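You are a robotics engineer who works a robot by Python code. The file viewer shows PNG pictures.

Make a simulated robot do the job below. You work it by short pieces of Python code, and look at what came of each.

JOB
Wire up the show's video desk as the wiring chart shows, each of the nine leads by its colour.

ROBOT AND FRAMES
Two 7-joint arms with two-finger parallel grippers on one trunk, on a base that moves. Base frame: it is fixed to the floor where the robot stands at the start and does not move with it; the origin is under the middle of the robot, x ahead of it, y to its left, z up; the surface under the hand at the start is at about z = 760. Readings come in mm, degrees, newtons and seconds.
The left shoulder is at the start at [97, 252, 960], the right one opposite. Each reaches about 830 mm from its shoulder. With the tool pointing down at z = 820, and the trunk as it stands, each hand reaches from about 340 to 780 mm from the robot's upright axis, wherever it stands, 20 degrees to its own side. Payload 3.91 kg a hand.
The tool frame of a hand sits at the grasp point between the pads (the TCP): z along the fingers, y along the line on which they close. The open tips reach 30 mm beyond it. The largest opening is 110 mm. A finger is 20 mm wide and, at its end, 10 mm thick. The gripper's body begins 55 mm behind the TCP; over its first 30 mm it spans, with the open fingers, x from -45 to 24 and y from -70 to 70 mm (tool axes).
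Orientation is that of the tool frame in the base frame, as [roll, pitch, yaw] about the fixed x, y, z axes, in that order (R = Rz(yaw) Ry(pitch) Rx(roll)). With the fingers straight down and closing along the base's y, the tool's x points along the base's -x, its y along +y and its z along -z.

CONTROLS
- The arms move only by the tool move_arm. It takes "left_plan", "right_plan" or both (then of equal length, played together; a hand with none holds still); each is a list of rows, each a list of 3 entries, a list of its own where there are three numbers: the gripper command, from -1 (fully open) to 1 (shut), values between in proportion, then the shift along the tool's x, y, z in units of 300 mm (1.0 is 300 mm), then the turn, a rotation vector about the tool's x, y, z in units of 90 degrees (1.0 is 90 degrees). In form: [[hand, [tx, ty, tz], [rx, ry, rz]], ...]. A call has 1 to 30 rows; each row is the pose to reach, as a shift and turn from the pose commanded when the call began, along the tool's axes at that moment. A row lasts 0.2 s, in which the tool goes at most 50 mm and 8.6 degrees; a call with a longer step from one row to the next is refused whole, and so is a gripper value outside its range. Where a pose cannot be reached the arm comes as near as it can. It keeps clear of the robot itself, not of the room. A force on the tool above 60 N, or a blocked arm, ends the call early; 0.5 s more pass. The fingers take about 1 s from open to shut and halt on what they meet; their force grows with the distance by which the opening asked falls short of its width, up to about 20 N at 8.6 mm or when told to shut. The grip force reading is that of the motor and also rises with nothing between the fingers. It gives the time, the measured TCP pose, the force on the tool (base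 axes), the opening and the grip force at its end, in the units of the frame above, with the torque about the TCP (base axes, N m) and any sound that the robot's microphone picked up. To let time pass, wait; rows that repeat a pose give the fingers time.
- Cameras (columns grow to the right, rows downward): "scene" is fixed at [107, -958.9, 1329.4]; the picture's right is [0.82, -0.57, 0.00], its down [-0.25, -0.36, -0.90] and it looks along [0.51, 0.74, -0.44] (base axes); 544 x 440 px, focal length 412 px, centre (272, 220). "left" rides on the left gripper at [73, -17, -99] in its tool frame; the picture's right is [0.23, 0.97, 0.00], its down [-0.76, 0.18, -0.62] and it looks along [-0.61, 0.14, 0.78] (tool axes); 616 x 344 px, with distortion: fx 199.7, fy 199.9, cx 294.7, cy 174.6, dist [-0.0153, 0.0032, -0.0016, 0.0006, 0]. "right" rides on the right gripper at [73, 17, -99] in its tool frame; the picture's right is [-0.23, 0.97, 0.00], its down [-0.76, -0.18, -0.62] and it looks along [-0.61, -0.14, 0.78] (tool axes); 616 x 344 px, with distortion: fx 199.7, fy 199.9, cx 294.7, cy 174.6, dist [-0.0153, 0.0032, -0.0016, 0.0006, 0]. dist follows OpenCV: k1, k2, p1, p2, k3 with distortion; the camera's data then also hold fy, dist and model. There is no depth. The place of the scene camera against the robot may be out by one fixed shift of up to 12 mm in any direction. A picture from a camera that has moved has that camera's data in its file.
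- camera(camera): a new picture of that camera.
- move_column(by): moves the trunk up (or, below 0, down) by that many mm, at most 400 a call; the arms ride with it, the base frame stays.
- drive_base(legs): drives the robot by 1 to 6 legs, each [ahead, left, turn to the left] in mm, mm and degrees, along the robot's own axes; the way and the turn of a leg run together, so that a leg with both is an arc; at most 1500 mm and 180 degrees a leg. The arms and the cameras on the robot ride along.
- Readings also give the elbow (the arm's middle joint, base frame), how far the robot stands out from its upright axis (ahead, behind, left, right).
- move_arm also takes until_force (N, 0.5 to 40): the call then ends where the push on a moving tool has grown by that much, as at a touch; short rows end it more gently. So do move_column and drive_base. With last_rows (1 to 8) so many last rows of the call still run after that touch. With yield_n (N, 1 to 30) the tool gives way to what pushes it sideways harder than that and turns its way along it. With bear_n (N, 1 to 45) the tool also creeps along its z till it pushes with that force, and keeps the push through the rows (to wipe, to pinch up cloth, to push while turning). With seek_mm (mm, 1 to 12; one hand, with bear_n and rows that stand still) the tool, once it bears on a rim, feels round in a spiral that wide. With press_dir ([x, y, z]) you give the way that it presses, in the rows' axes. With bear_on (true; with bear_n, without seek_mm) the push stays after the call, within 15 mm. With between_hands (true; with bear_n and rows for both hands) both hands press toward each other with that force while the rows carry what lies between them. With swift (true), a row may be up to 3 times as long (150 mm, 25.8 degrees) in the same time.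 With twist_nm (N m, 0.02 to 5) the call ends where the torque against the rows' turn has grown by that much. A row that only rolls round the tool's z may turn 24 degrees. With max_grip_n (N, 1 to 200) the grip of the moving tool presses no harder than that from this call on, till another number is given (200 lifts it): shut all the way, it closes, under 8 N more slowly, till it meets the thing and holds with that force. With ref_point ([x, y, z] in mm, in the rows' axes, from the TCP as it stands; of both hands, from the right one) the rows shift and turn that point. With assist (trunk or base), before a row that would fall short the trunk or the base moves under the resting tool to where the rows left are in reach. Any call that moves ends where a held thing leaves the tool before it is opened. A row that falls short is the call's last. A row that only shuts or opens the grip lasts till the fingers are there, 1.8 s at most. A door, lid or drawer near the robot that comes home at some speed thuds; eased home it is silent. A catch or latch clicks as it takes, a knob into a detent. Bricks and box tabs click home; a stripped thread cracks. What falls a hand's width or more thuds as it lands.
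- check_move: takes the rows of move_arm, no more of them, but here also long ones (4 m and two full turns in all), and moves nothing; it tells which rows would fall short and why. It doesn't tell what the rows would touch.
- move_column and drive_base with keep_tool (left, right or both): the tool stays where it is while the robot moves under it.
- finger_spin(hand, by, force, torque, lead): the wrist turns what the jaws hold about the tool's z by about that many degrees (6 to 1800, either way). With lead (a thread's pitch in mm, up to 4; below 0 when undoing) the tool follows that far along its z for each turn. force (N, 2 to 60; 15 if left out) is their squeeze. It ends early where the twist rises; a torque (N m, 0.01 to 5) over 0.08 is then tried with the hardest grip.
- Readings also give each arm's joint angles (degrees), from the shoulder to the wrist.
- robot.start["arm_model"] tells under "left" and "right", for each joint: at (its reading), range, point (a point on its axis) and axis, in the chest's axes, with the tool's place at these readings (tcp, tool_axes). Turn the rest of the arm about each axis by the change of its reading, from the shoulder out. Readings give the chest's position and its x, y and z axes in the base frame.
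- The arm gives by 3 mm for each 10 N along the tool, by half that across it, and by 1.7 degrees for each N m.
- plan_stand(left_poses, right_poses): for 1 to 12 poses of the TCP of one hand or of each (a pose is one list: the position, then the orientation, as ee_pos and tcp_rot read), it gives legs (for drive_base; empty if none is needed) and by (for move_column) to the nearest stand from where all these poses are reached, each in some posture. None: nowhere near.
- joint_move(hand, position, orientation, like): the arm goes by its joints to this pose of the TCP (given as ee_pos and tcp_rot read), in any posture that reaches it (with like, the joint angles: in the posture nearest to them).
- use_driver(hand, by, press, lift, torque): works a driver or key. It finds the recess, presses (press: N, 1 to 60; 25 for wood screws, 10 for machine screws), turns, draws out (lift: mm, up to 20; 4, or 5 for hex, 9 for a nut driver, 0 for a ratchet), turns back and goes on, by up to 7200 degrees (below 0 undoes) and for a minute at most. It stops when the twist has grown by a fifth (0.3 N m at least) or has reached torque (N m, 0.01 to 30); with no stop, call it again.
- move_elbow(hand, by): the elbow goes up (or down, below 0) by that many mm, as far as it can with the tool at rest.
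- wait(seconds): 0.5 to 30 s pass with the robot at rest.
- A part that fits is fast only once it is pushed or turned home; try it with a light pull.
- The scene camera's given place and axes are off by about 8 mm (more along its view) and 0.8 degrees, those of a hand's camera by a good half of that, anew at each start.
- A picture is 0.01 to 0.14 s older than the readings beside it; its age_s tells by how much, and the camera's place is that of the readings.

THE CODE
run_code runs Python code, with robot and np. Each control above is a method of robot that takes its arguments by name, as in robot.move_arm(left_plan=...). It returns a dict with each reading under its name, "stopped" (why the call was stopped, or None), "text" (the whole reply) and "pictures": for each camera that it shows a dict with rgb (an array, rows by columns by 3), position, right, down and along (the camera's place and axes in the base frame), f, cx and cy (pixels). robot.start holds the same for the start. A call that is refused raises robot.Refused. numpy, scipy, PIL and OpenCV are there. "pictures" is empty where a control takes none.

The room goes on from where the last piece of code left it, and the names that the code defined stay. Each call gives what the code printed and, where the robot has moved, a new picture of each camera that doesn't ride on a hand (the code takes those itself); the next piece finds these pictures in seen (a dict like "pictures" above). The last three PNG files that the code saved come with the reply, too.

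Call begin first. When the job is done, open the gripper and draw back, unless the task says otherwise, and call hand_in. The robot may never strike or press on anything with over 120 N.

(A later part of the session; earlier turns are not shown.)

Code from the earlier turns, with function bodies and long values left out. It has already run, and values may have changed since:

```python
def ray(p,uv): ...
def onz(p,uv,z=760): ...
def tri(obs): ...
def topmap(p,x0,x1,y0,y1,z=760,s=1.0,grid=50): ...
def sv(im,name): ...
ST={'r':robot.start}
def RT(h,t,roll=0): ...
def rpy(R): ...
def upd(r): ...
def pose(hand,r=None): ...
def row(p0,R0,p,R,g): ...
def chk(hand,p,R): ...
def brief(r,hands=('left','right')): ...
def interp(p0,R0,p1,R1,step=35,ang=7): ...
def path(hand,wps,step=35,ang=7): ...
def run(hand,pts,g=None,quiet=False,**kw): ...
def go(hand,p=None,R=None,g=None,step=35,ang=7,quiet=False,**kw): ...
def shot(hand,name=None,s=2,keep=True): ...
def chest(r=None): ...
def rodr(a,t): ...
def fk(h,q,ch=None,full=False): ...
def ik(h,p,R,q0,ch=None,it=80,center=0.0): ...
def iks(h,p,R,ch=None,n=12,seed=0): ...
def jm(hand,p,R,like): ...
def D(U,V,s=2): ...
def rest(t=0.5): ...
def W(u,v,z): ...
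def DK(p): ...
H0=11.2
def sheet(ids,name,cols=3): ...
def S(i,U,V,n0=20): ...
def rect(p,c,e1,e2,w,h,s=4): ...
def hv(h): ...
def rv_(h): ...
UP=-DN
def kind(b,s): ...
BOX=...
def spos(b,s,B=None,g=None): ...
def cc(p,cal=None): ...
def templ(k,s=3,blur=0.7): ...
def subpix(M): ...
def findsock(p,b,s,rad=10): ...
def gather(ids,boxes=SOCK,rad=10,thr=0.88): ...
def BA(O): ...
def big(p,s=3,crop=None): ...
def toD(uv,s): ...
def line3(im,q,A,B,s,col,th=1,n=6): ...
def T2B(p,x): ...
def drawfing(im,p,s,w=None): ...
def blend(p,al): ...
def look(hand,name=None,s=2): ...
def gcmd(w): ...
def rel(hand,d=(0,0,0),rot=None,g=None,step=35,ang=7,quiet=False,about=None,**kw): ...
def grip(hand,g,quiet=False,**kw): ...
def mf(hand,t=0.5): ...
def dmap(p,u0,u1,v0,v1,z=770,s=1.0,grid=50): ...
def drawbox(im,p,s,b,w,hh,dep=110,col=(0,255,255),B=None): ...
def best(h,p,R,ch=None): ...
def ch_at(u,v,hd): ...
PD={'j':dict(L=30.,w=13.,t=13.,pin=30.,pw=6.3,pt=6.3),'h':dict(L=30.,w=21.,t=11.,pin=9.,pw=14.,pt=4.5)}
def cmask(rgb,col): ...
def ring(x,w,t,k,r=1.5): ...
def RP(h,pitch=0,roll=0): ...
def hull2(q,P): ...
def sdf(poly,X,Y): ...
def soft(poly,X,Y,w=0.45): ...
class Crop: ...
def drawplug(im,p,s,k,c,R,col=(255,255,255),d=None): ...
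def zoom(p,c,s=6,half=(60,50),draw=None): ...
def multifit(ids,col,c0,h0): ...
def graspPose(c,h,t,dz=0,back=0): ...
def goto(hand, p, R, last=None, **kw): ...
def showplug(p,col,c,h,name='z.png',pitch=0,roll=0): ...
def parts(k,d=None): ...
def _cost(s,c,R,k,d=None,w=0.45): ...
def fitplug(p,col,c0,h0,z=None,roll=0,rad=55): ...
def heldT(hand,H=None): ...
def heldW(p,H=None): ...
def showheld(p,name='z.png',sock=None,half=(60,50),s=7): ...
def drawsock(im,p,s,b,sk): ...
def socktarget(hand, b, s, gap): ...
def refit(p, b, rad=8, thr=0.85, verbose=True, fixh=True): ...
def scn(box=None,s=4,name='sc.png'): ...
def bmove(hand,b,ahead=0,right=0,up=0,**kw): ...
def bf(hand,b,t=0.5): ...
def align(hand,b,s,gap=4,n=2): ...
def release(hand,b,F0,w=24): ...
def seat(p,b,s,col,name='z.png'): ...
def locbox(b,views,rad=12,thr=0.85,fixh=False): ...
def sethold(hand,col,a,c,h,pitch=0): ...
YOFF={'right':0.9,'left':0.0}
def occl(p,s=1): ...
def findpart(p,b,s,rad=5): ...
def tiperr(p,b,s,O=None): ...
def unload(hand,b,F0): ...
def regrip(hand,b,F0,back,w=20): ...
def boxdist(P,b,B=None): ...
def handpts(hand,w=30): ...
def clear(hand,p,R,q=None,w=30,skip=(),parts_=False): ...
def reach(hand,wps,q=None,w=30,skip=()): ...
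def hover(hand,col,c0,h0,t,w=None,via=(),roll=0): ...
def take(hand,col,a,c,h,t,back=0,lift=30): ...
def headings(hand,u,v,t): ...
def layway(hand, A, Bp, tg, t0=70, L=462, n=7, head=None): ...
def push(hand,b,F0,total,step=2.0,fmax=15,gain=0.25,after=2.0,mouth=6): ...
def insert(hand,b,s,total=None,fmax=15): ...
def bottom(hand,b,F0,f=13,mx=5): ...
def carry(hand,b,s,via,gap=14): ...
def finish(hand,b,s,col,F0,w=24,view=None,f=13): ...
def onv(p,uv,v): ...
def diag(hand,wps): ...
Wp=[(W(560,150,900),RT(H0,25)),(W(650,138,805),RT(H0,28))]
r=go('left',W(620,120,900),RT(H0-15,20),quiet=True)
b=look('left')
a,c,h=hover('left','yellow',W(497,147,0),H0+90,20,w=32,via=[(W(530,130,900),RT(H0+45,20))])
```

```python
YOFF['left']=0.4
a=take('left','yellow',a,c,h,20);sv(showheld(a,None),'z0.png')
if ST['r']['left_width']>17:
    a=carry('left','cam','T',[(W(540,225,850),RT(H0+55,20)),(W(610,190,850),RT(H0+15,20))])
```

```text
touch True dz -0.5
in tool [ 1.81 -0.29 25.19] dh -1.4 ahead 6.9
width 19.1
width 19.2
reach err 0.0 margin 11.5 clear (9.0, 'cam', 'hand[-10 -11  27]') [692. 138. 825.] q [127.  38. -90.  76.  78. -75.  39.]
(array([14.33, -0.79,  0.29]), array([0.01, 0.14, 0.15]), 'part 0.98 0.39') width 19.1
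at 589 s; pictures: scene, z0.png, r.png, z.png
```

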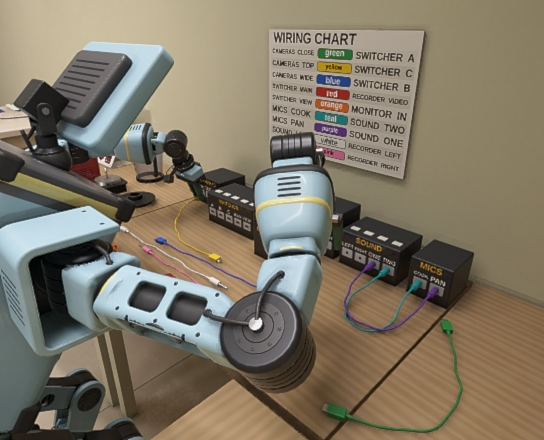

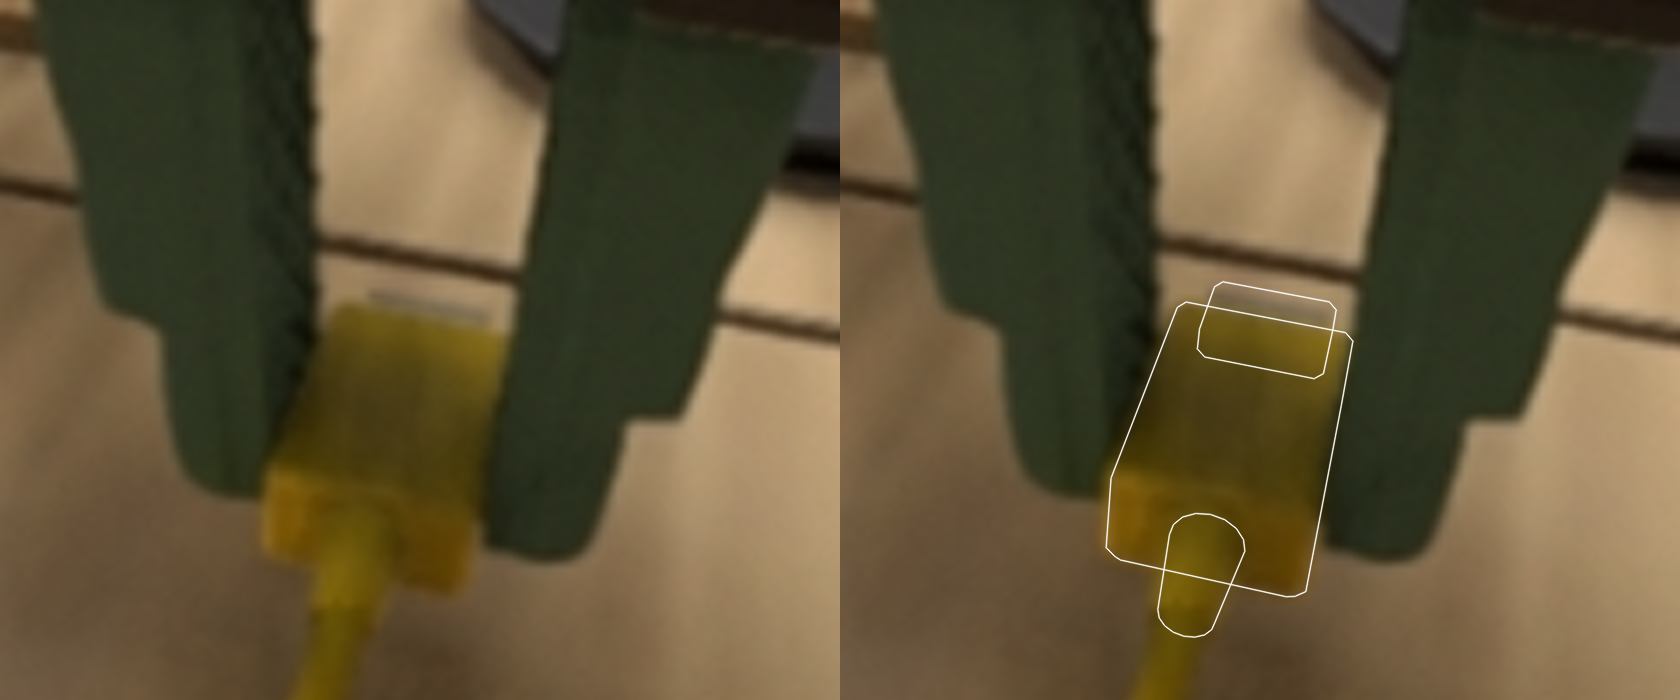

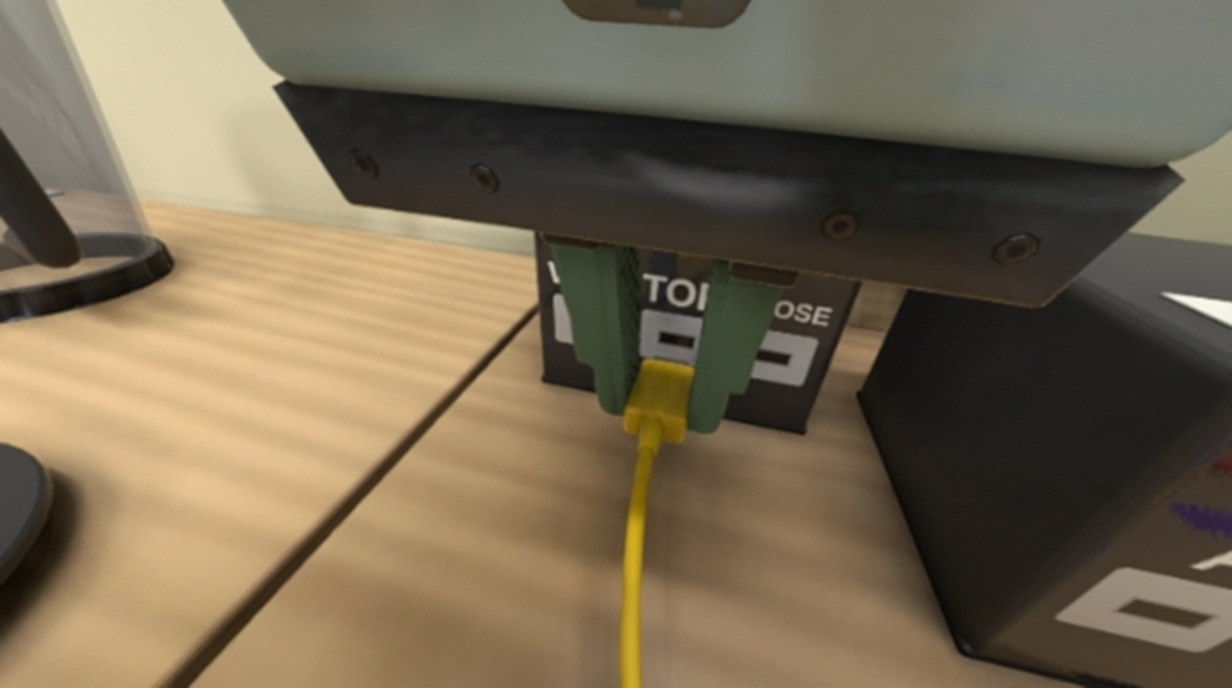

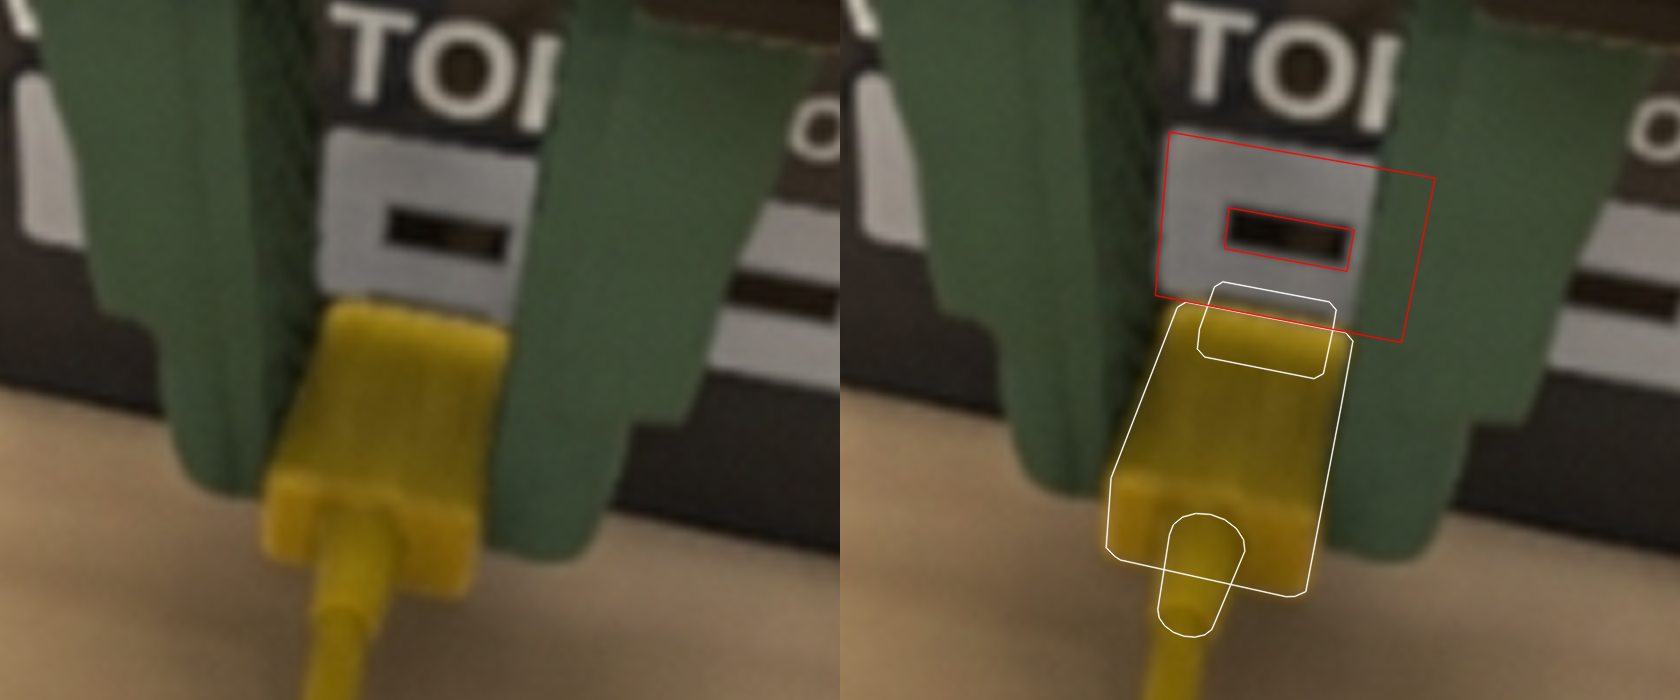

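```python
ok,F0=insert('left','cam','T',fmax=17)
```

```text
err [14.31 -0.73  0.23] ang [0.02 0.14 0.15] plates part 0.98 0.39
err [ 5.54  0.09 -0.14] ang [-0.03  0.04  0.18] plates part 0.97 0.26
err [2.94 0.41 0.07] ang [-0.06  0.13  0.2 ] plates part 0.97 0.23
at mouth (array([-0.66,  0.3 , -0.55]), array([ 0.01, -0.  ,  0.23]), 'part 0.99 0.17')
1/-1.1:(-2.9 0.2 -0.2)  2/0.1:(-3.8 0.9 -0.5)  4/0.8:(-6.1 1.5 -0.4)  5/2.4:(-7.1 0.6 1.1)  6/2.9:(-8.4 0.9 -0.2)  7/4.3:(-9.7 0.2 -0.4)  8/4.7:(-11.0 -0.1 -0.1)  10/6.6:(-9.0 -1.3 0.2)['snap']  11/7.1:(-8.9 -0.4 -0.2)  12/7.2:(-11.3 -0.6 0.1)
width 18.8 snap 9.6
tip (array([-9.07,  0.33, -0.9 ]), array([-0.08, -0.55,  0.16]), 1)
at 604 s; pictures: scene, z.png
```

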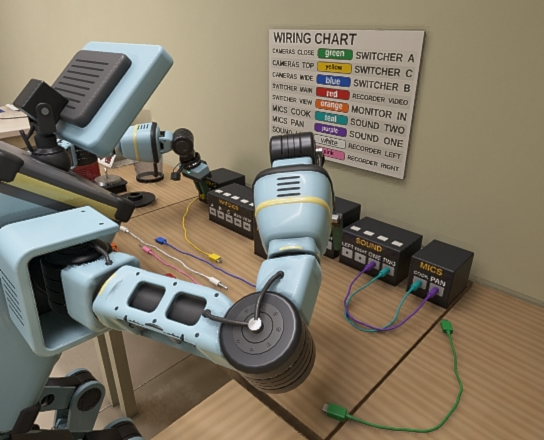

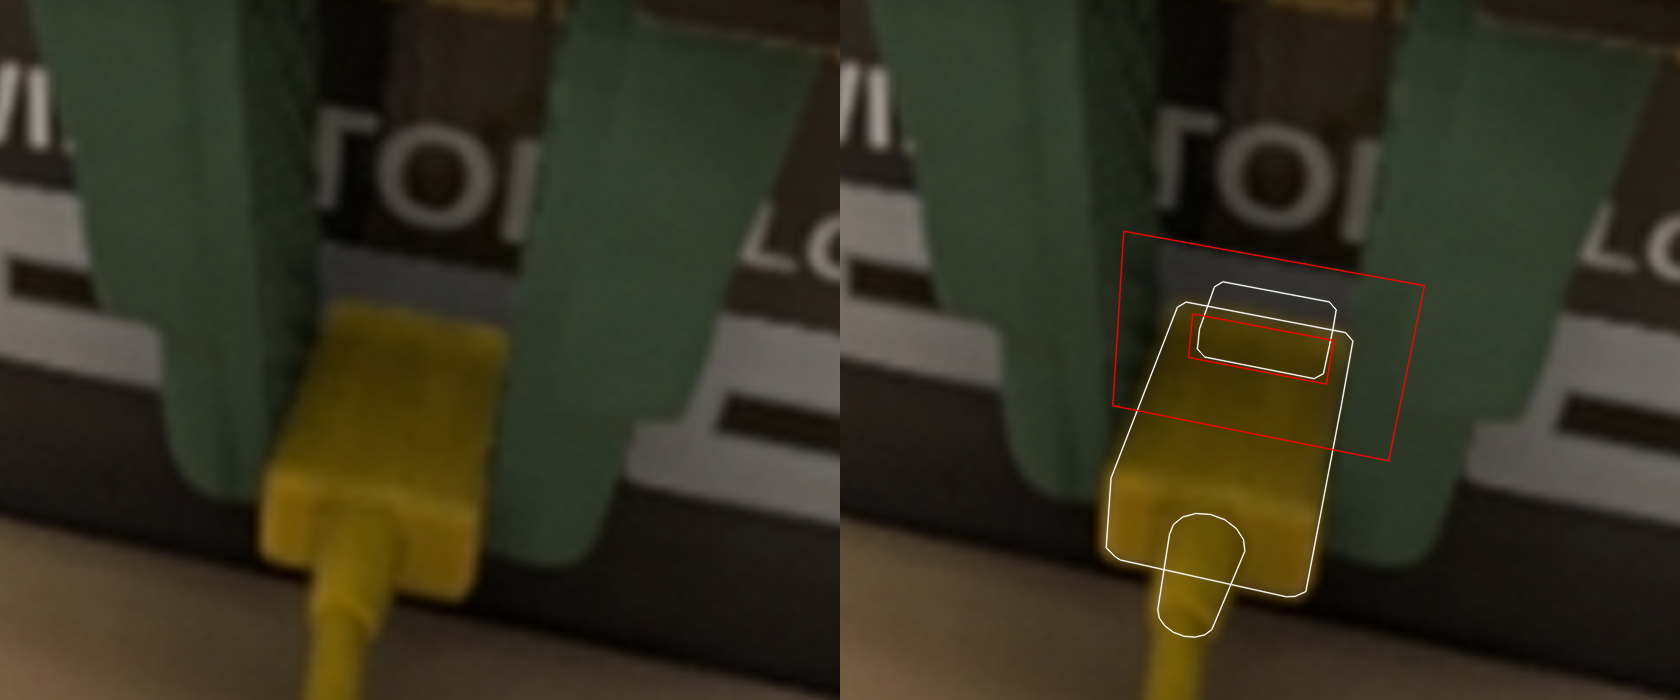

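```python
a=finish('left','cam','T','yellow',F0,w=27)
Wp=[(W(540,0,920),RT(H0-45,15)),(W(490,-130,900),RT(H0-80,15))]
if reach('left',Wp,w=40):
    r=run('left',path('left',Wp),g=gcmd(40),quiet=True)
    a=look('left');sv(dmap(a,380,660,-400,0,z=768,s=2.5),'m1.png')
```

```text
bottom ['-11.9', '-15.3']
before opening [-2.33  0.98 -0.56]
reach err 0.0 margin 29.9 clear (36.9, 'sw', 'hand[-10 -60  27]') [657. 138. 893.] q [135.  43. -89.  84.  88. -85.  31.]
reach err 0.0 margin 29.0 clear (38.3, 'sw', 'hand[-10 -30  27]') [611.  93. 907.] q [132.  21. -83. 102.  98. -83.   1.]
at 615 s; pictures: scene, r.png, z.png, m1.png
```

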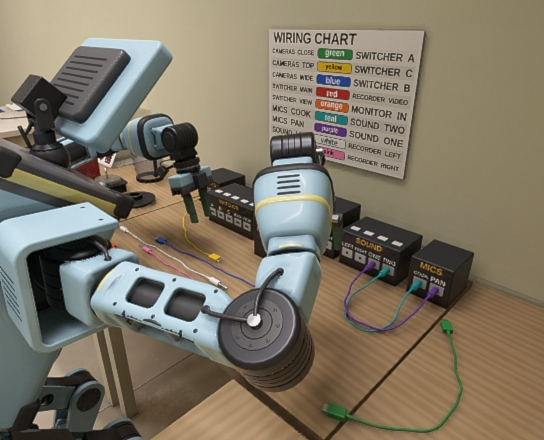

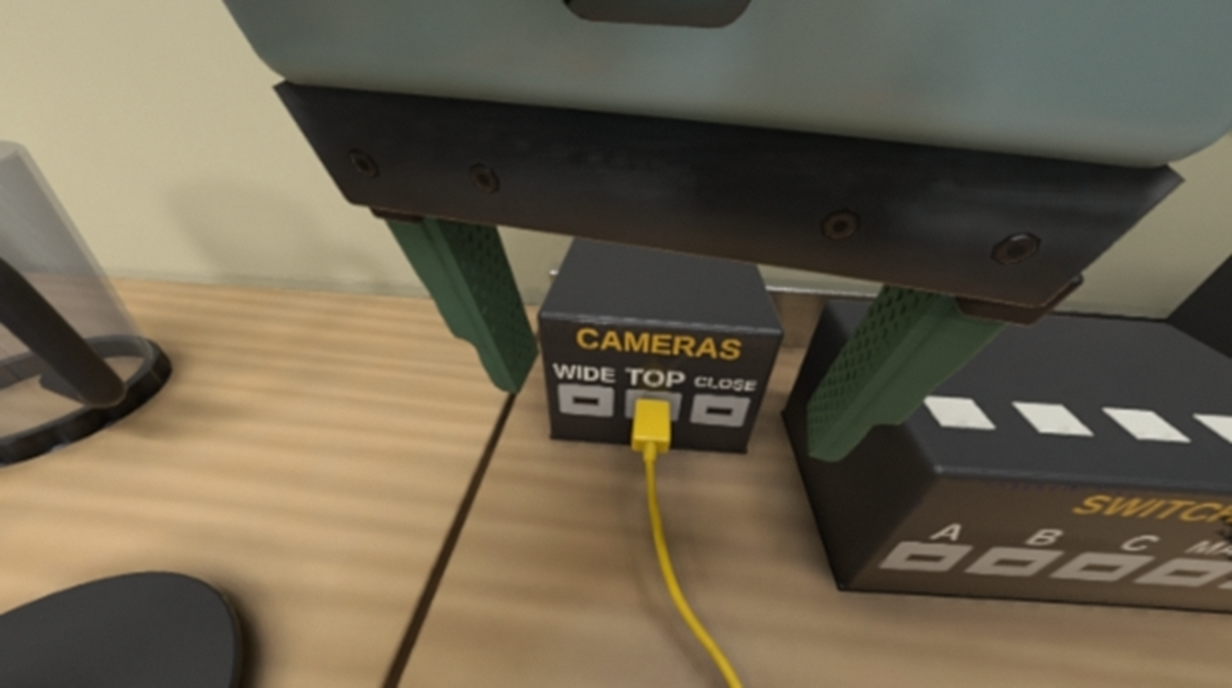

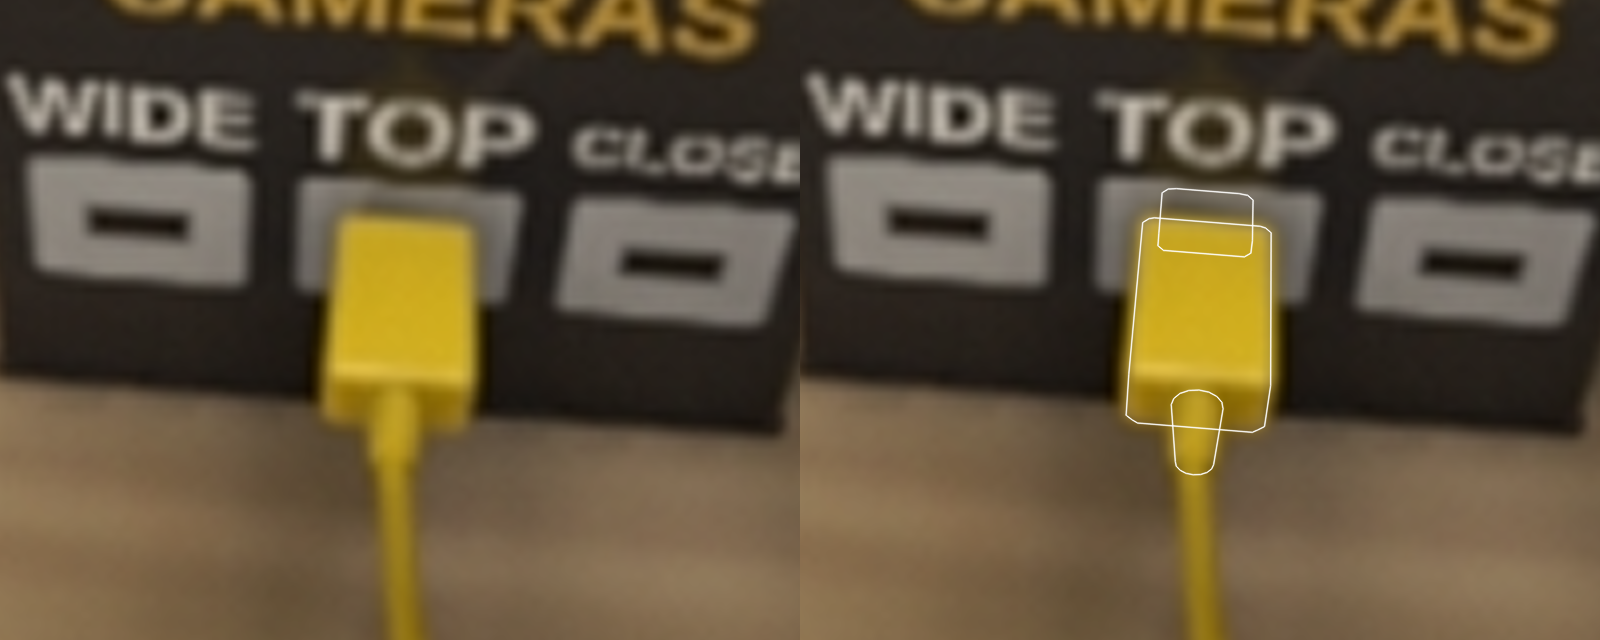

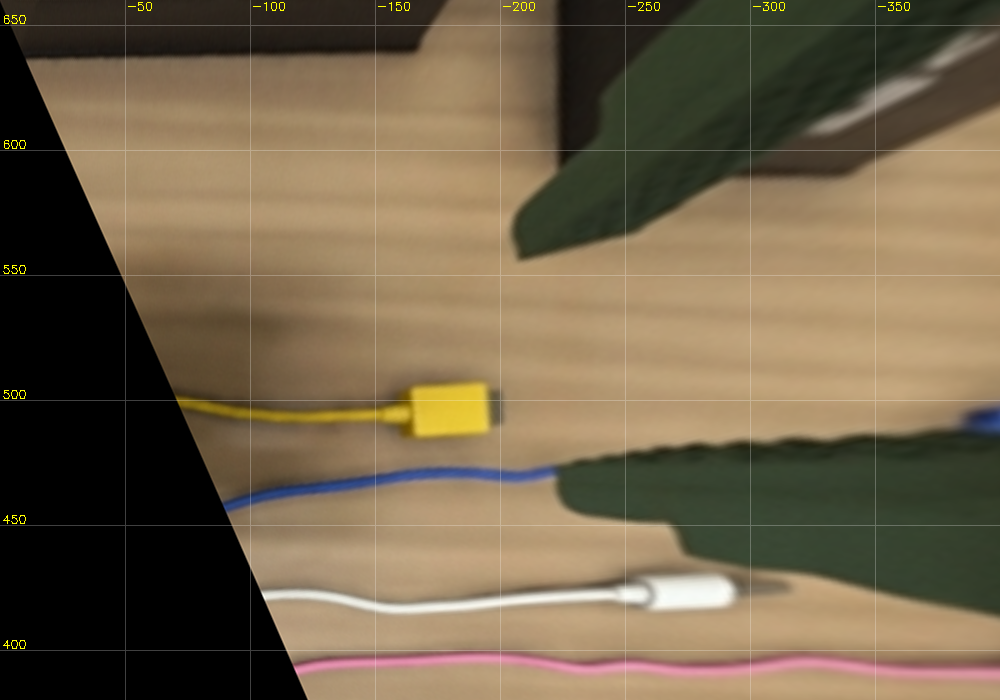

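```python
a,c,h=hover('left','yellow',W(496,-178,0),H0-88,20,w=24)
```

```text
reach err 0.0 margin 34.9 clear (55.8, 'mon', 'hand[-45  54 -57]') [ 496. -171.  842.] q [121.  18. -89.  98.  88. -71.  -8.]
fit [ 496.47 -176.05  767.75] h -76.5 sc 0.91
reach err 0.0 margin 40.7 clear (56.5, 'mon', 'hand[-45  54 -57]') [ 496. -170.  824.] q [122.  18. -89.  99.  89. -70.  -8.]
fit [ 496.44 -176.62  767.75] h -74.6 sc 0.88
at 618 s; pictures: scene, z.png
```

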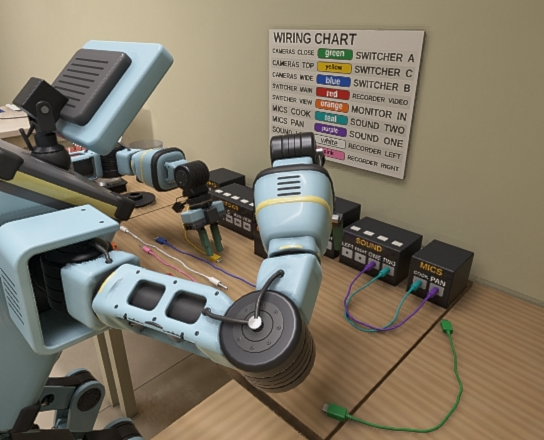

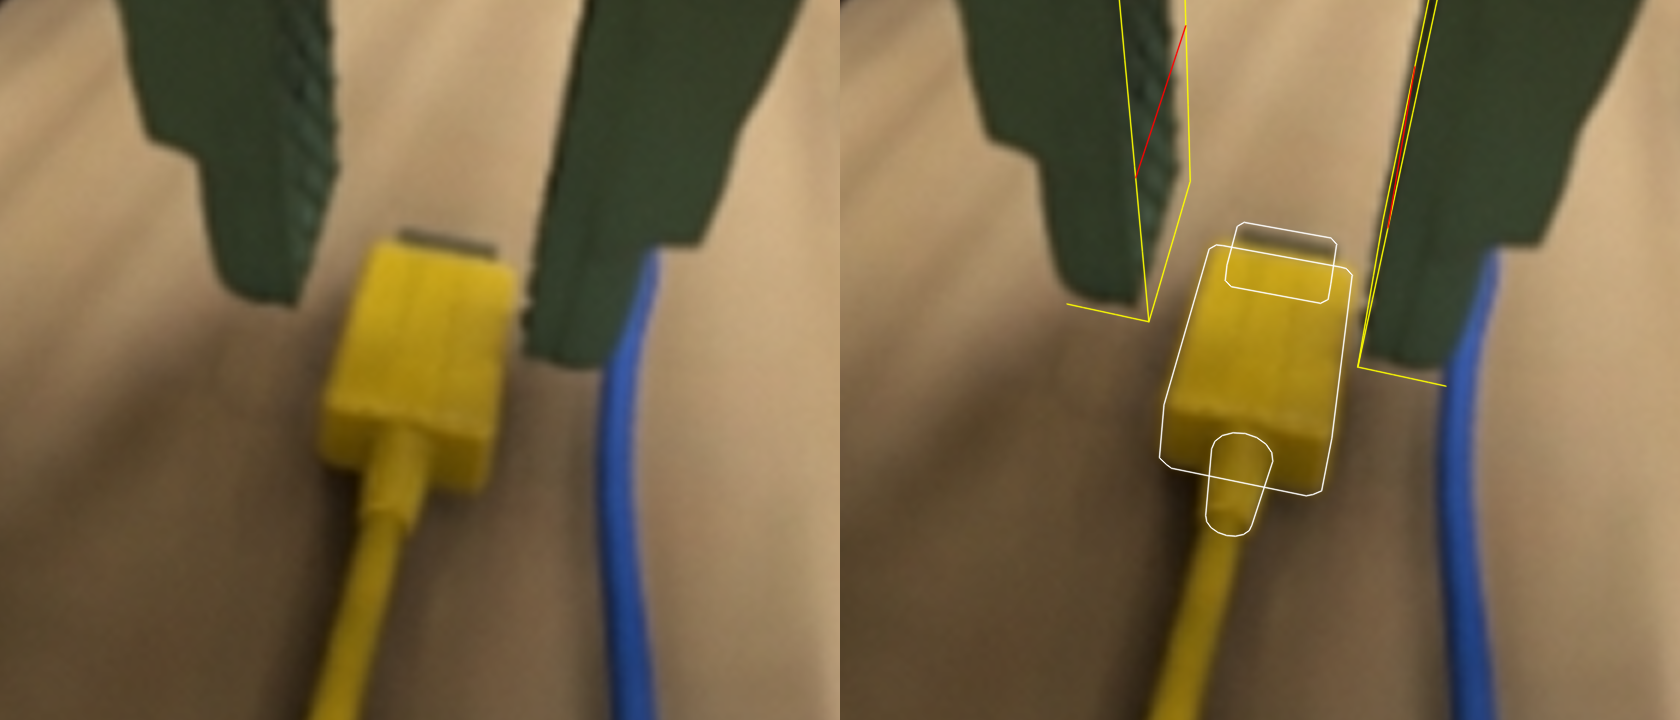

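```python
a=take('left','yellow',a,c,h-1,20);sv(showheld(a,None),'z0.png')
if 17<ST['r']['left_width']<21:
    a=carry('left','sw','C',[(W(545,-130,850),RT(H0-40,20))])
```

```text
touch True dz -1.2
in tool [ 0.82  0.12 25.29] dh -1.9 ahead 7.8
width 19.3
width 19.1
reach err 0.0 margin 29.0 clear (9.9, 'sw', 'hand[-10 -21  27]') [615. -67. 824.] q [129.  20. -92.  89.  74. -82.  72.]
(array([14.51,  0.94,  0.17]), array([-0.09, -0.26,  0.02]), 2) width 19.1
at 629 s; pictures: scene, z0.png, r.png, z.png
```

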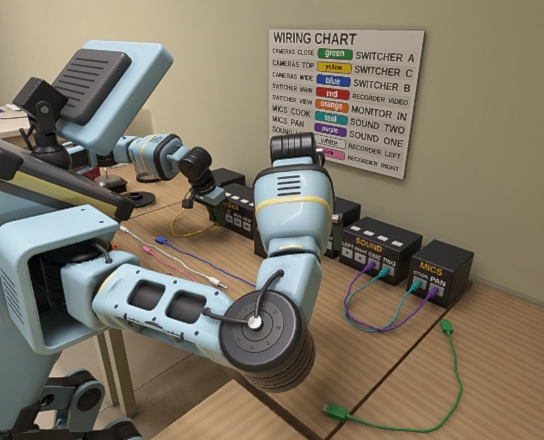

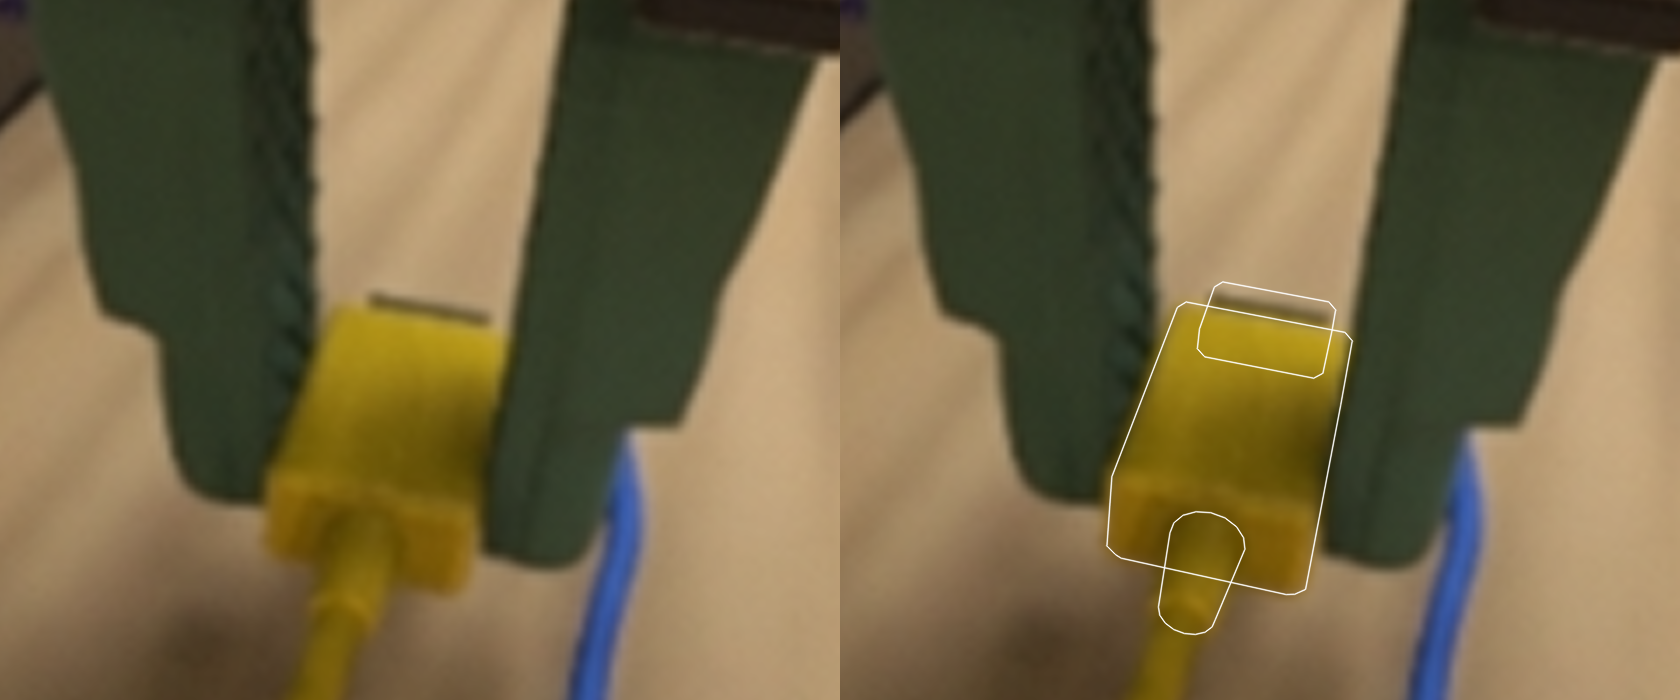

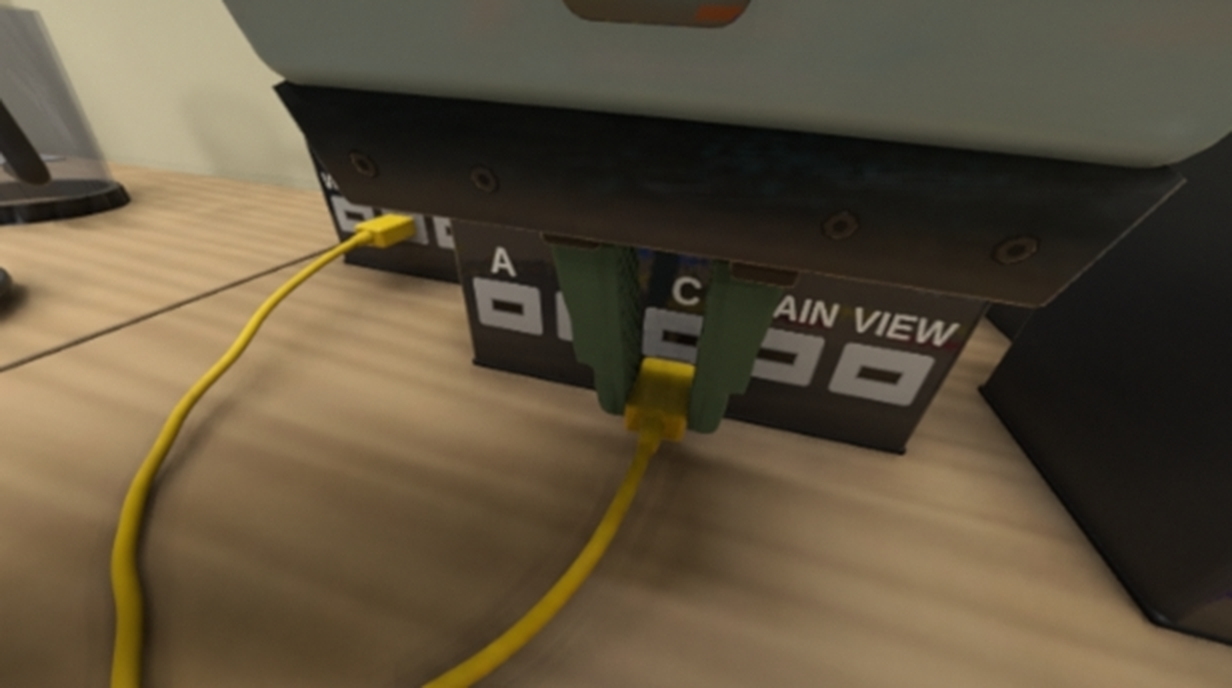

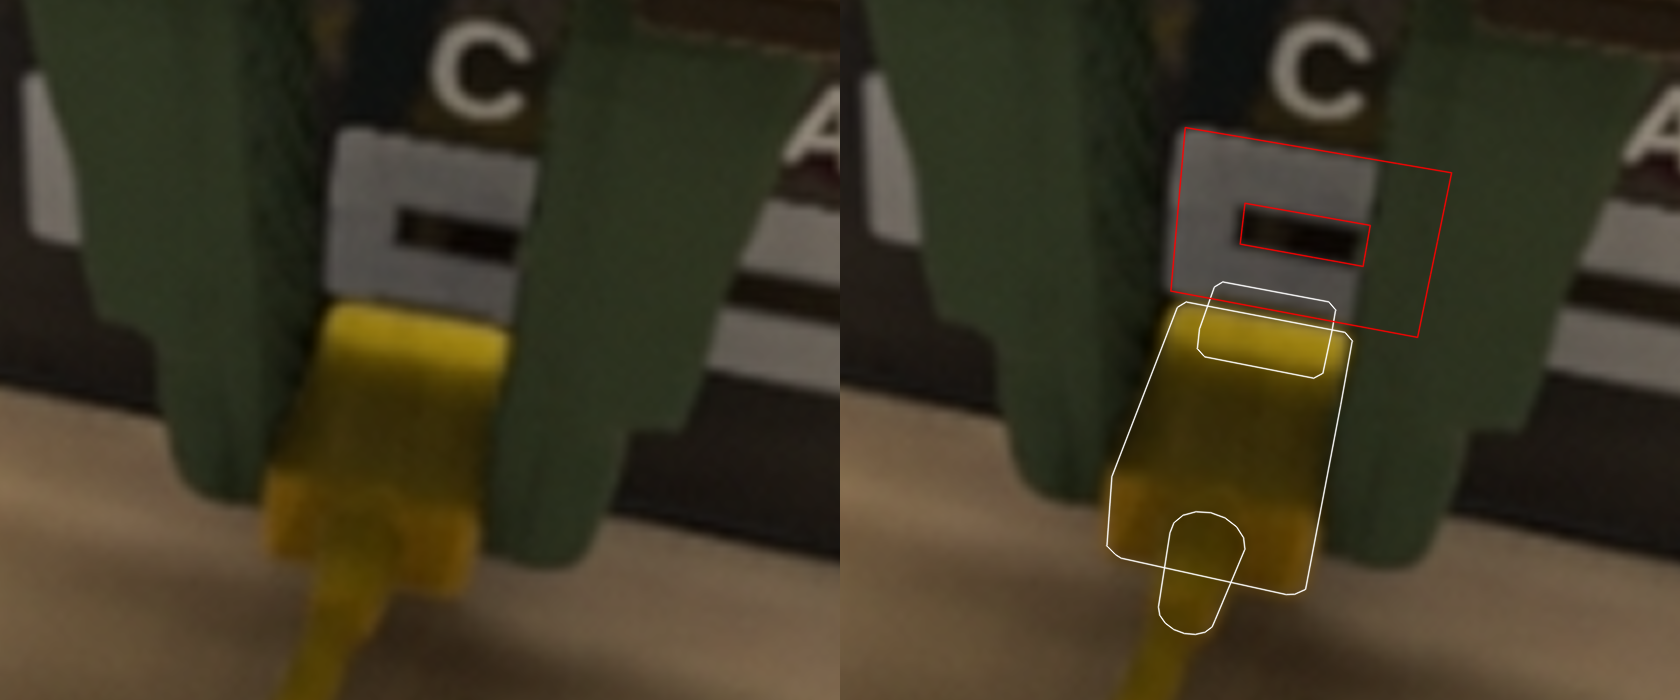

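```python
locbox('sw',[a]);PD['h']['pin']=9.3
ok,F0=insert('left','sw','C',fmax=17)
if ok:
    a=finish('left','sw','C','yellow',F0,w=27,f=12);locbox('sw',[a])
```

```text
sw face [641.87 -65.24] h 12.6 n 2 res 0.83 | from start [-0.54  0.52] 0.7 mm 0.4 deg
err [13.81  0.89  0.96] ang [-0.09 -0.26 -0.19] plates 2
err [3.22 0.98 0.66] ang [-0.15 -0.19 -0.11] plates 2
err [ 4.64 -1.12 -0.73] ang [-0.19 -0.21 -0.16] plates 2
t=633.7 stopped=stopped in row 5 (left hand): the force on the tool changed by as much as was asked; the commanded pose now lies on the row's line, as far along as the tool got
 left p=[611.0, 51.7, 826.3] rpy=[180.0, 19.5, -167.3] F=[0.1, 0.2, -0.2] T=[-0.05, 0.0, 0.01] w=19.1 gf=20.3 q=[130.2, 20.1, -93.5, 89.9, 75.2, -81.9, 72.8]
 extra: {"left joints allow a turn about the tool's z of": [240.0, -100.0], 'stopped in row 5 (left hand)': "the force on the tool changed by as much as was asked; the commanded pose now lies on the row's line, as far along as the tool got"}
at mouth (array([ 0.25, -1.27, -0.96]), array([-0.07, -0.26, -0.17]), 2)
1/0.0:(-0.1 0.7 0.1)  2/0.2:(-2.3 -0.4 0.7)  4/1.7:(-4.4 -1.5 0.4)  5/2.5:(-5.9 -1.3 0.4)  6/4.0:(-6.5 -0.9 0.3)  7/4.5:(-7.3 0.8 -1.3)  8/3.7:(-9.0 -1.1 0.8)  10/3.9:(-10.0 -1.3 1.0)  11/6.8:(-10.6 -1.8 -1.4)  12/7.3:(-9.2 -0.4 -1.0)['snap']  13/9.3:(-10.4 -0.2 0.7)  14/9.4:(-11.9 -0.3 -0.6)
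width 19.1 snap 11.999999999999998
tip (array([-9.7 , -0.01, -0.3 ]), array([ 0.06, -0.72,  0.12]), 3)
bottom ['-12.1']
before opening [-1.53  2.04 -0.33]
reach err 0.0 margin 25.8 clear (40.2, 'sw', 'hand[-10  60  27]') [580. -66. 893.] q [136.  23. -87.  96.  86. -89.  64.]
sw face [643.19 -65.77] h 12.2 n 3 res 0.23 | from start [ 0.79 -0.43] 0.9 mm -0.1 deg
at 654 s; pictures: scene, r.png, z.png
```

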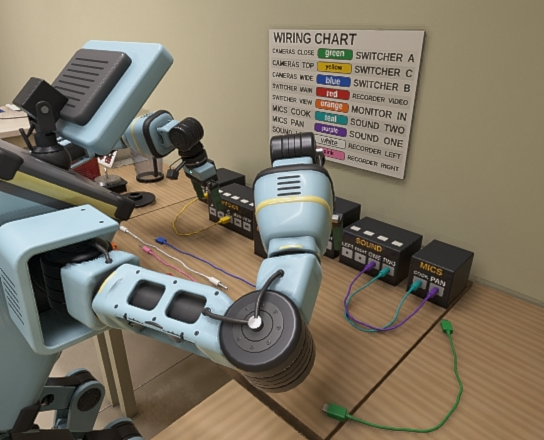

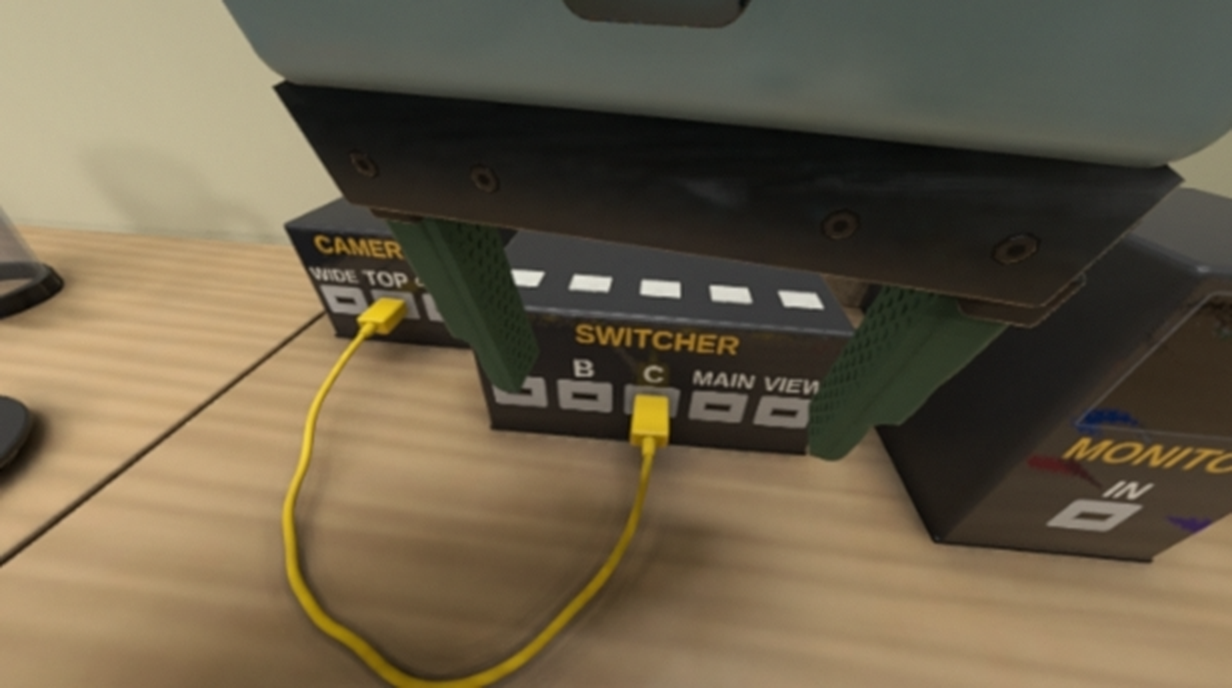

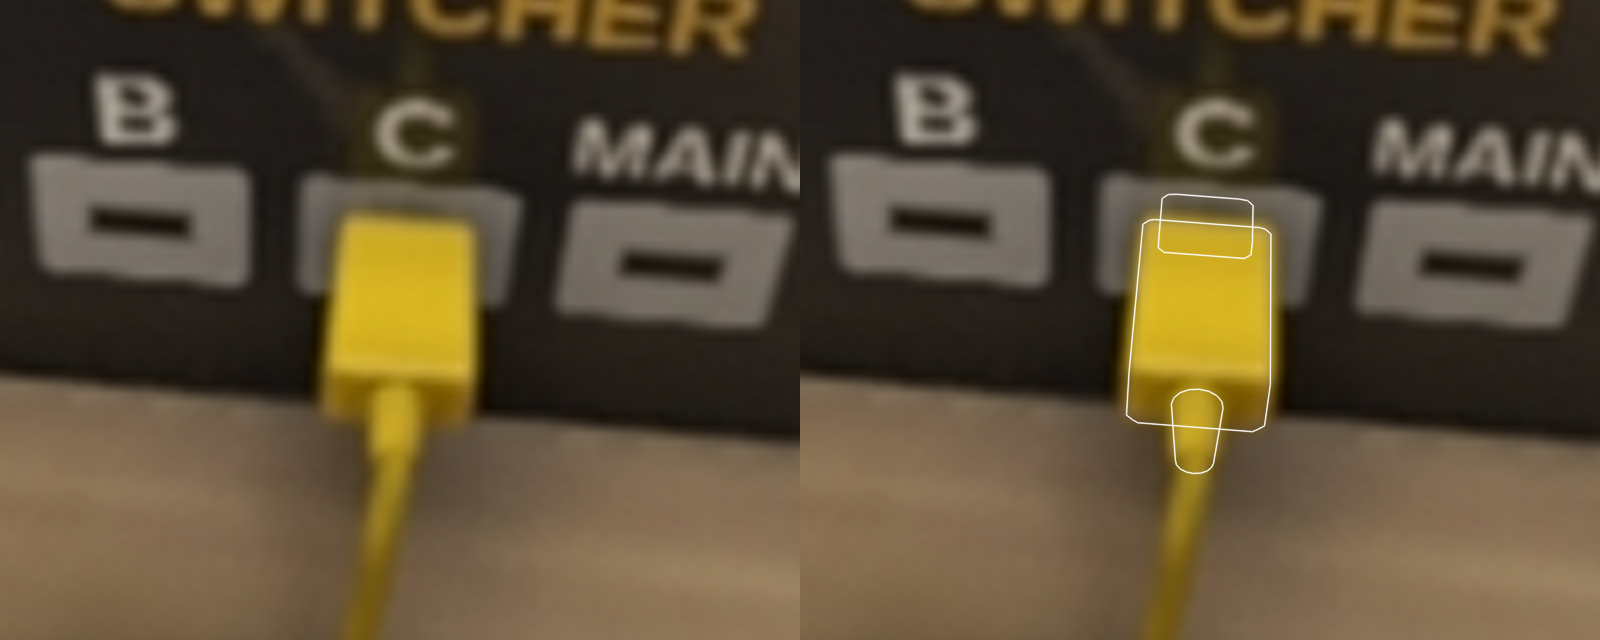

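```python
for t in(12,16,20,25):
    p,R=graspPose(W(445,15,768),H0+93,t);q,e,mg=best('left',p,R);print(t,q,round(e),round(mg),chk('left',p,R)['text'][:120])
```

```text
12 [ 159.05   20.43 -130.85  116.4   107.95  -65.73  172.  ] 0 0 every row is in reach
16 [ 160.52   16.03 -132.9   114.92  110.34  -66.43  172.  ] 0 0 every row is in reach
20 [ 161.37   12.02 -134.39  113.34  112.37  -67.74  172.  ] 0 0 every row is in reach
25 [ 161.81    7.42 -135.8   111.26  114.51  -69.98  172.  ] 0 0 every row is in reach
at 654 s; pictures: scene
```

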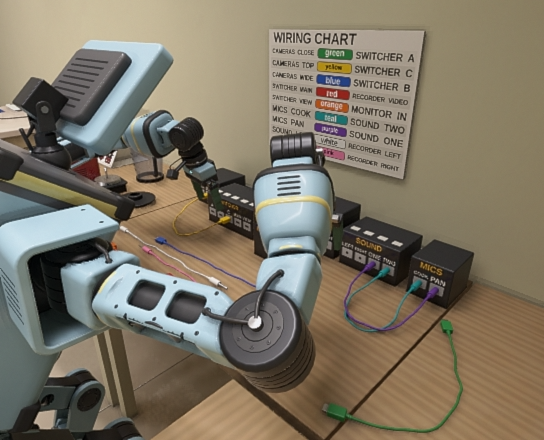

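```python
hb=H0+79
p,R=graspPose(W(445,15,768),hb,16,dz=45)
Wp=[(W(520,0,900),RT(H0+40,16)),(p,R)]
if reach('left',Wp+[graspPose(W(445,15,768),hb,16)],w=34):
    r=run('left',path('left',Wp),g=gcmd(34))
    a=look('left','r.png');c,h,sc=fitplug(a,'blue',W(445,15,0),H0+93);print(DK(c),h,sc)
    p,R=graspPose(c,hb,16,dz=15);r=goto('left',p,R,a,step=15)
    a=look('left');c,h,sc=fitplug(a,'blue',c,h);print(DK(c),h,sc);showplug(a,'blue',c,h)
```

```text
reach err 0.0 margin 5.6 clear (66.6, 'sw', 'hand[-10  27  27]') [560. -59. 900.] q [ 138.   29. -107.  118.   91.  -91.  166.]
t=656.9 stopped=None
 left p=[433.9, 93.8, 836.9] rpy=[-179.8, 16.0, -89.7] F=[0.3, 1.0, 0.2] T=[-0.03, -0.01, -0.02] w=34.4 gf=0.1 q=[129.2, 30.2, -88.6, 117.7, 89.8, -106.9, 165.9]
 extra: {"left joints allow a turn about the tool's z of": [330.0, -10.0]}
[445.8   13.93 767.75] 106.75853463297736 0.8900621299683356
t=658.3 stopped=None
 left p=[434.0, 96.1, 807.5] rpy=[180.0, 15.9, -89.4] F=[1.2, 0.1, 0.4] T=[-0.02, 0.02, 0.01] w=34.4 gf=0.0 q=[128.6, 30.5, -94.0, 117.8, 87.1, -102.1, 166.1]
 extra: {"left joints allow a turn about the tool's z of": [330.0, 0.0]}
[445.58  14.19 767.75] 106.19397208062728 0.8666639635873761
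at 659 s; pictures: scene, r.png, z.png
```

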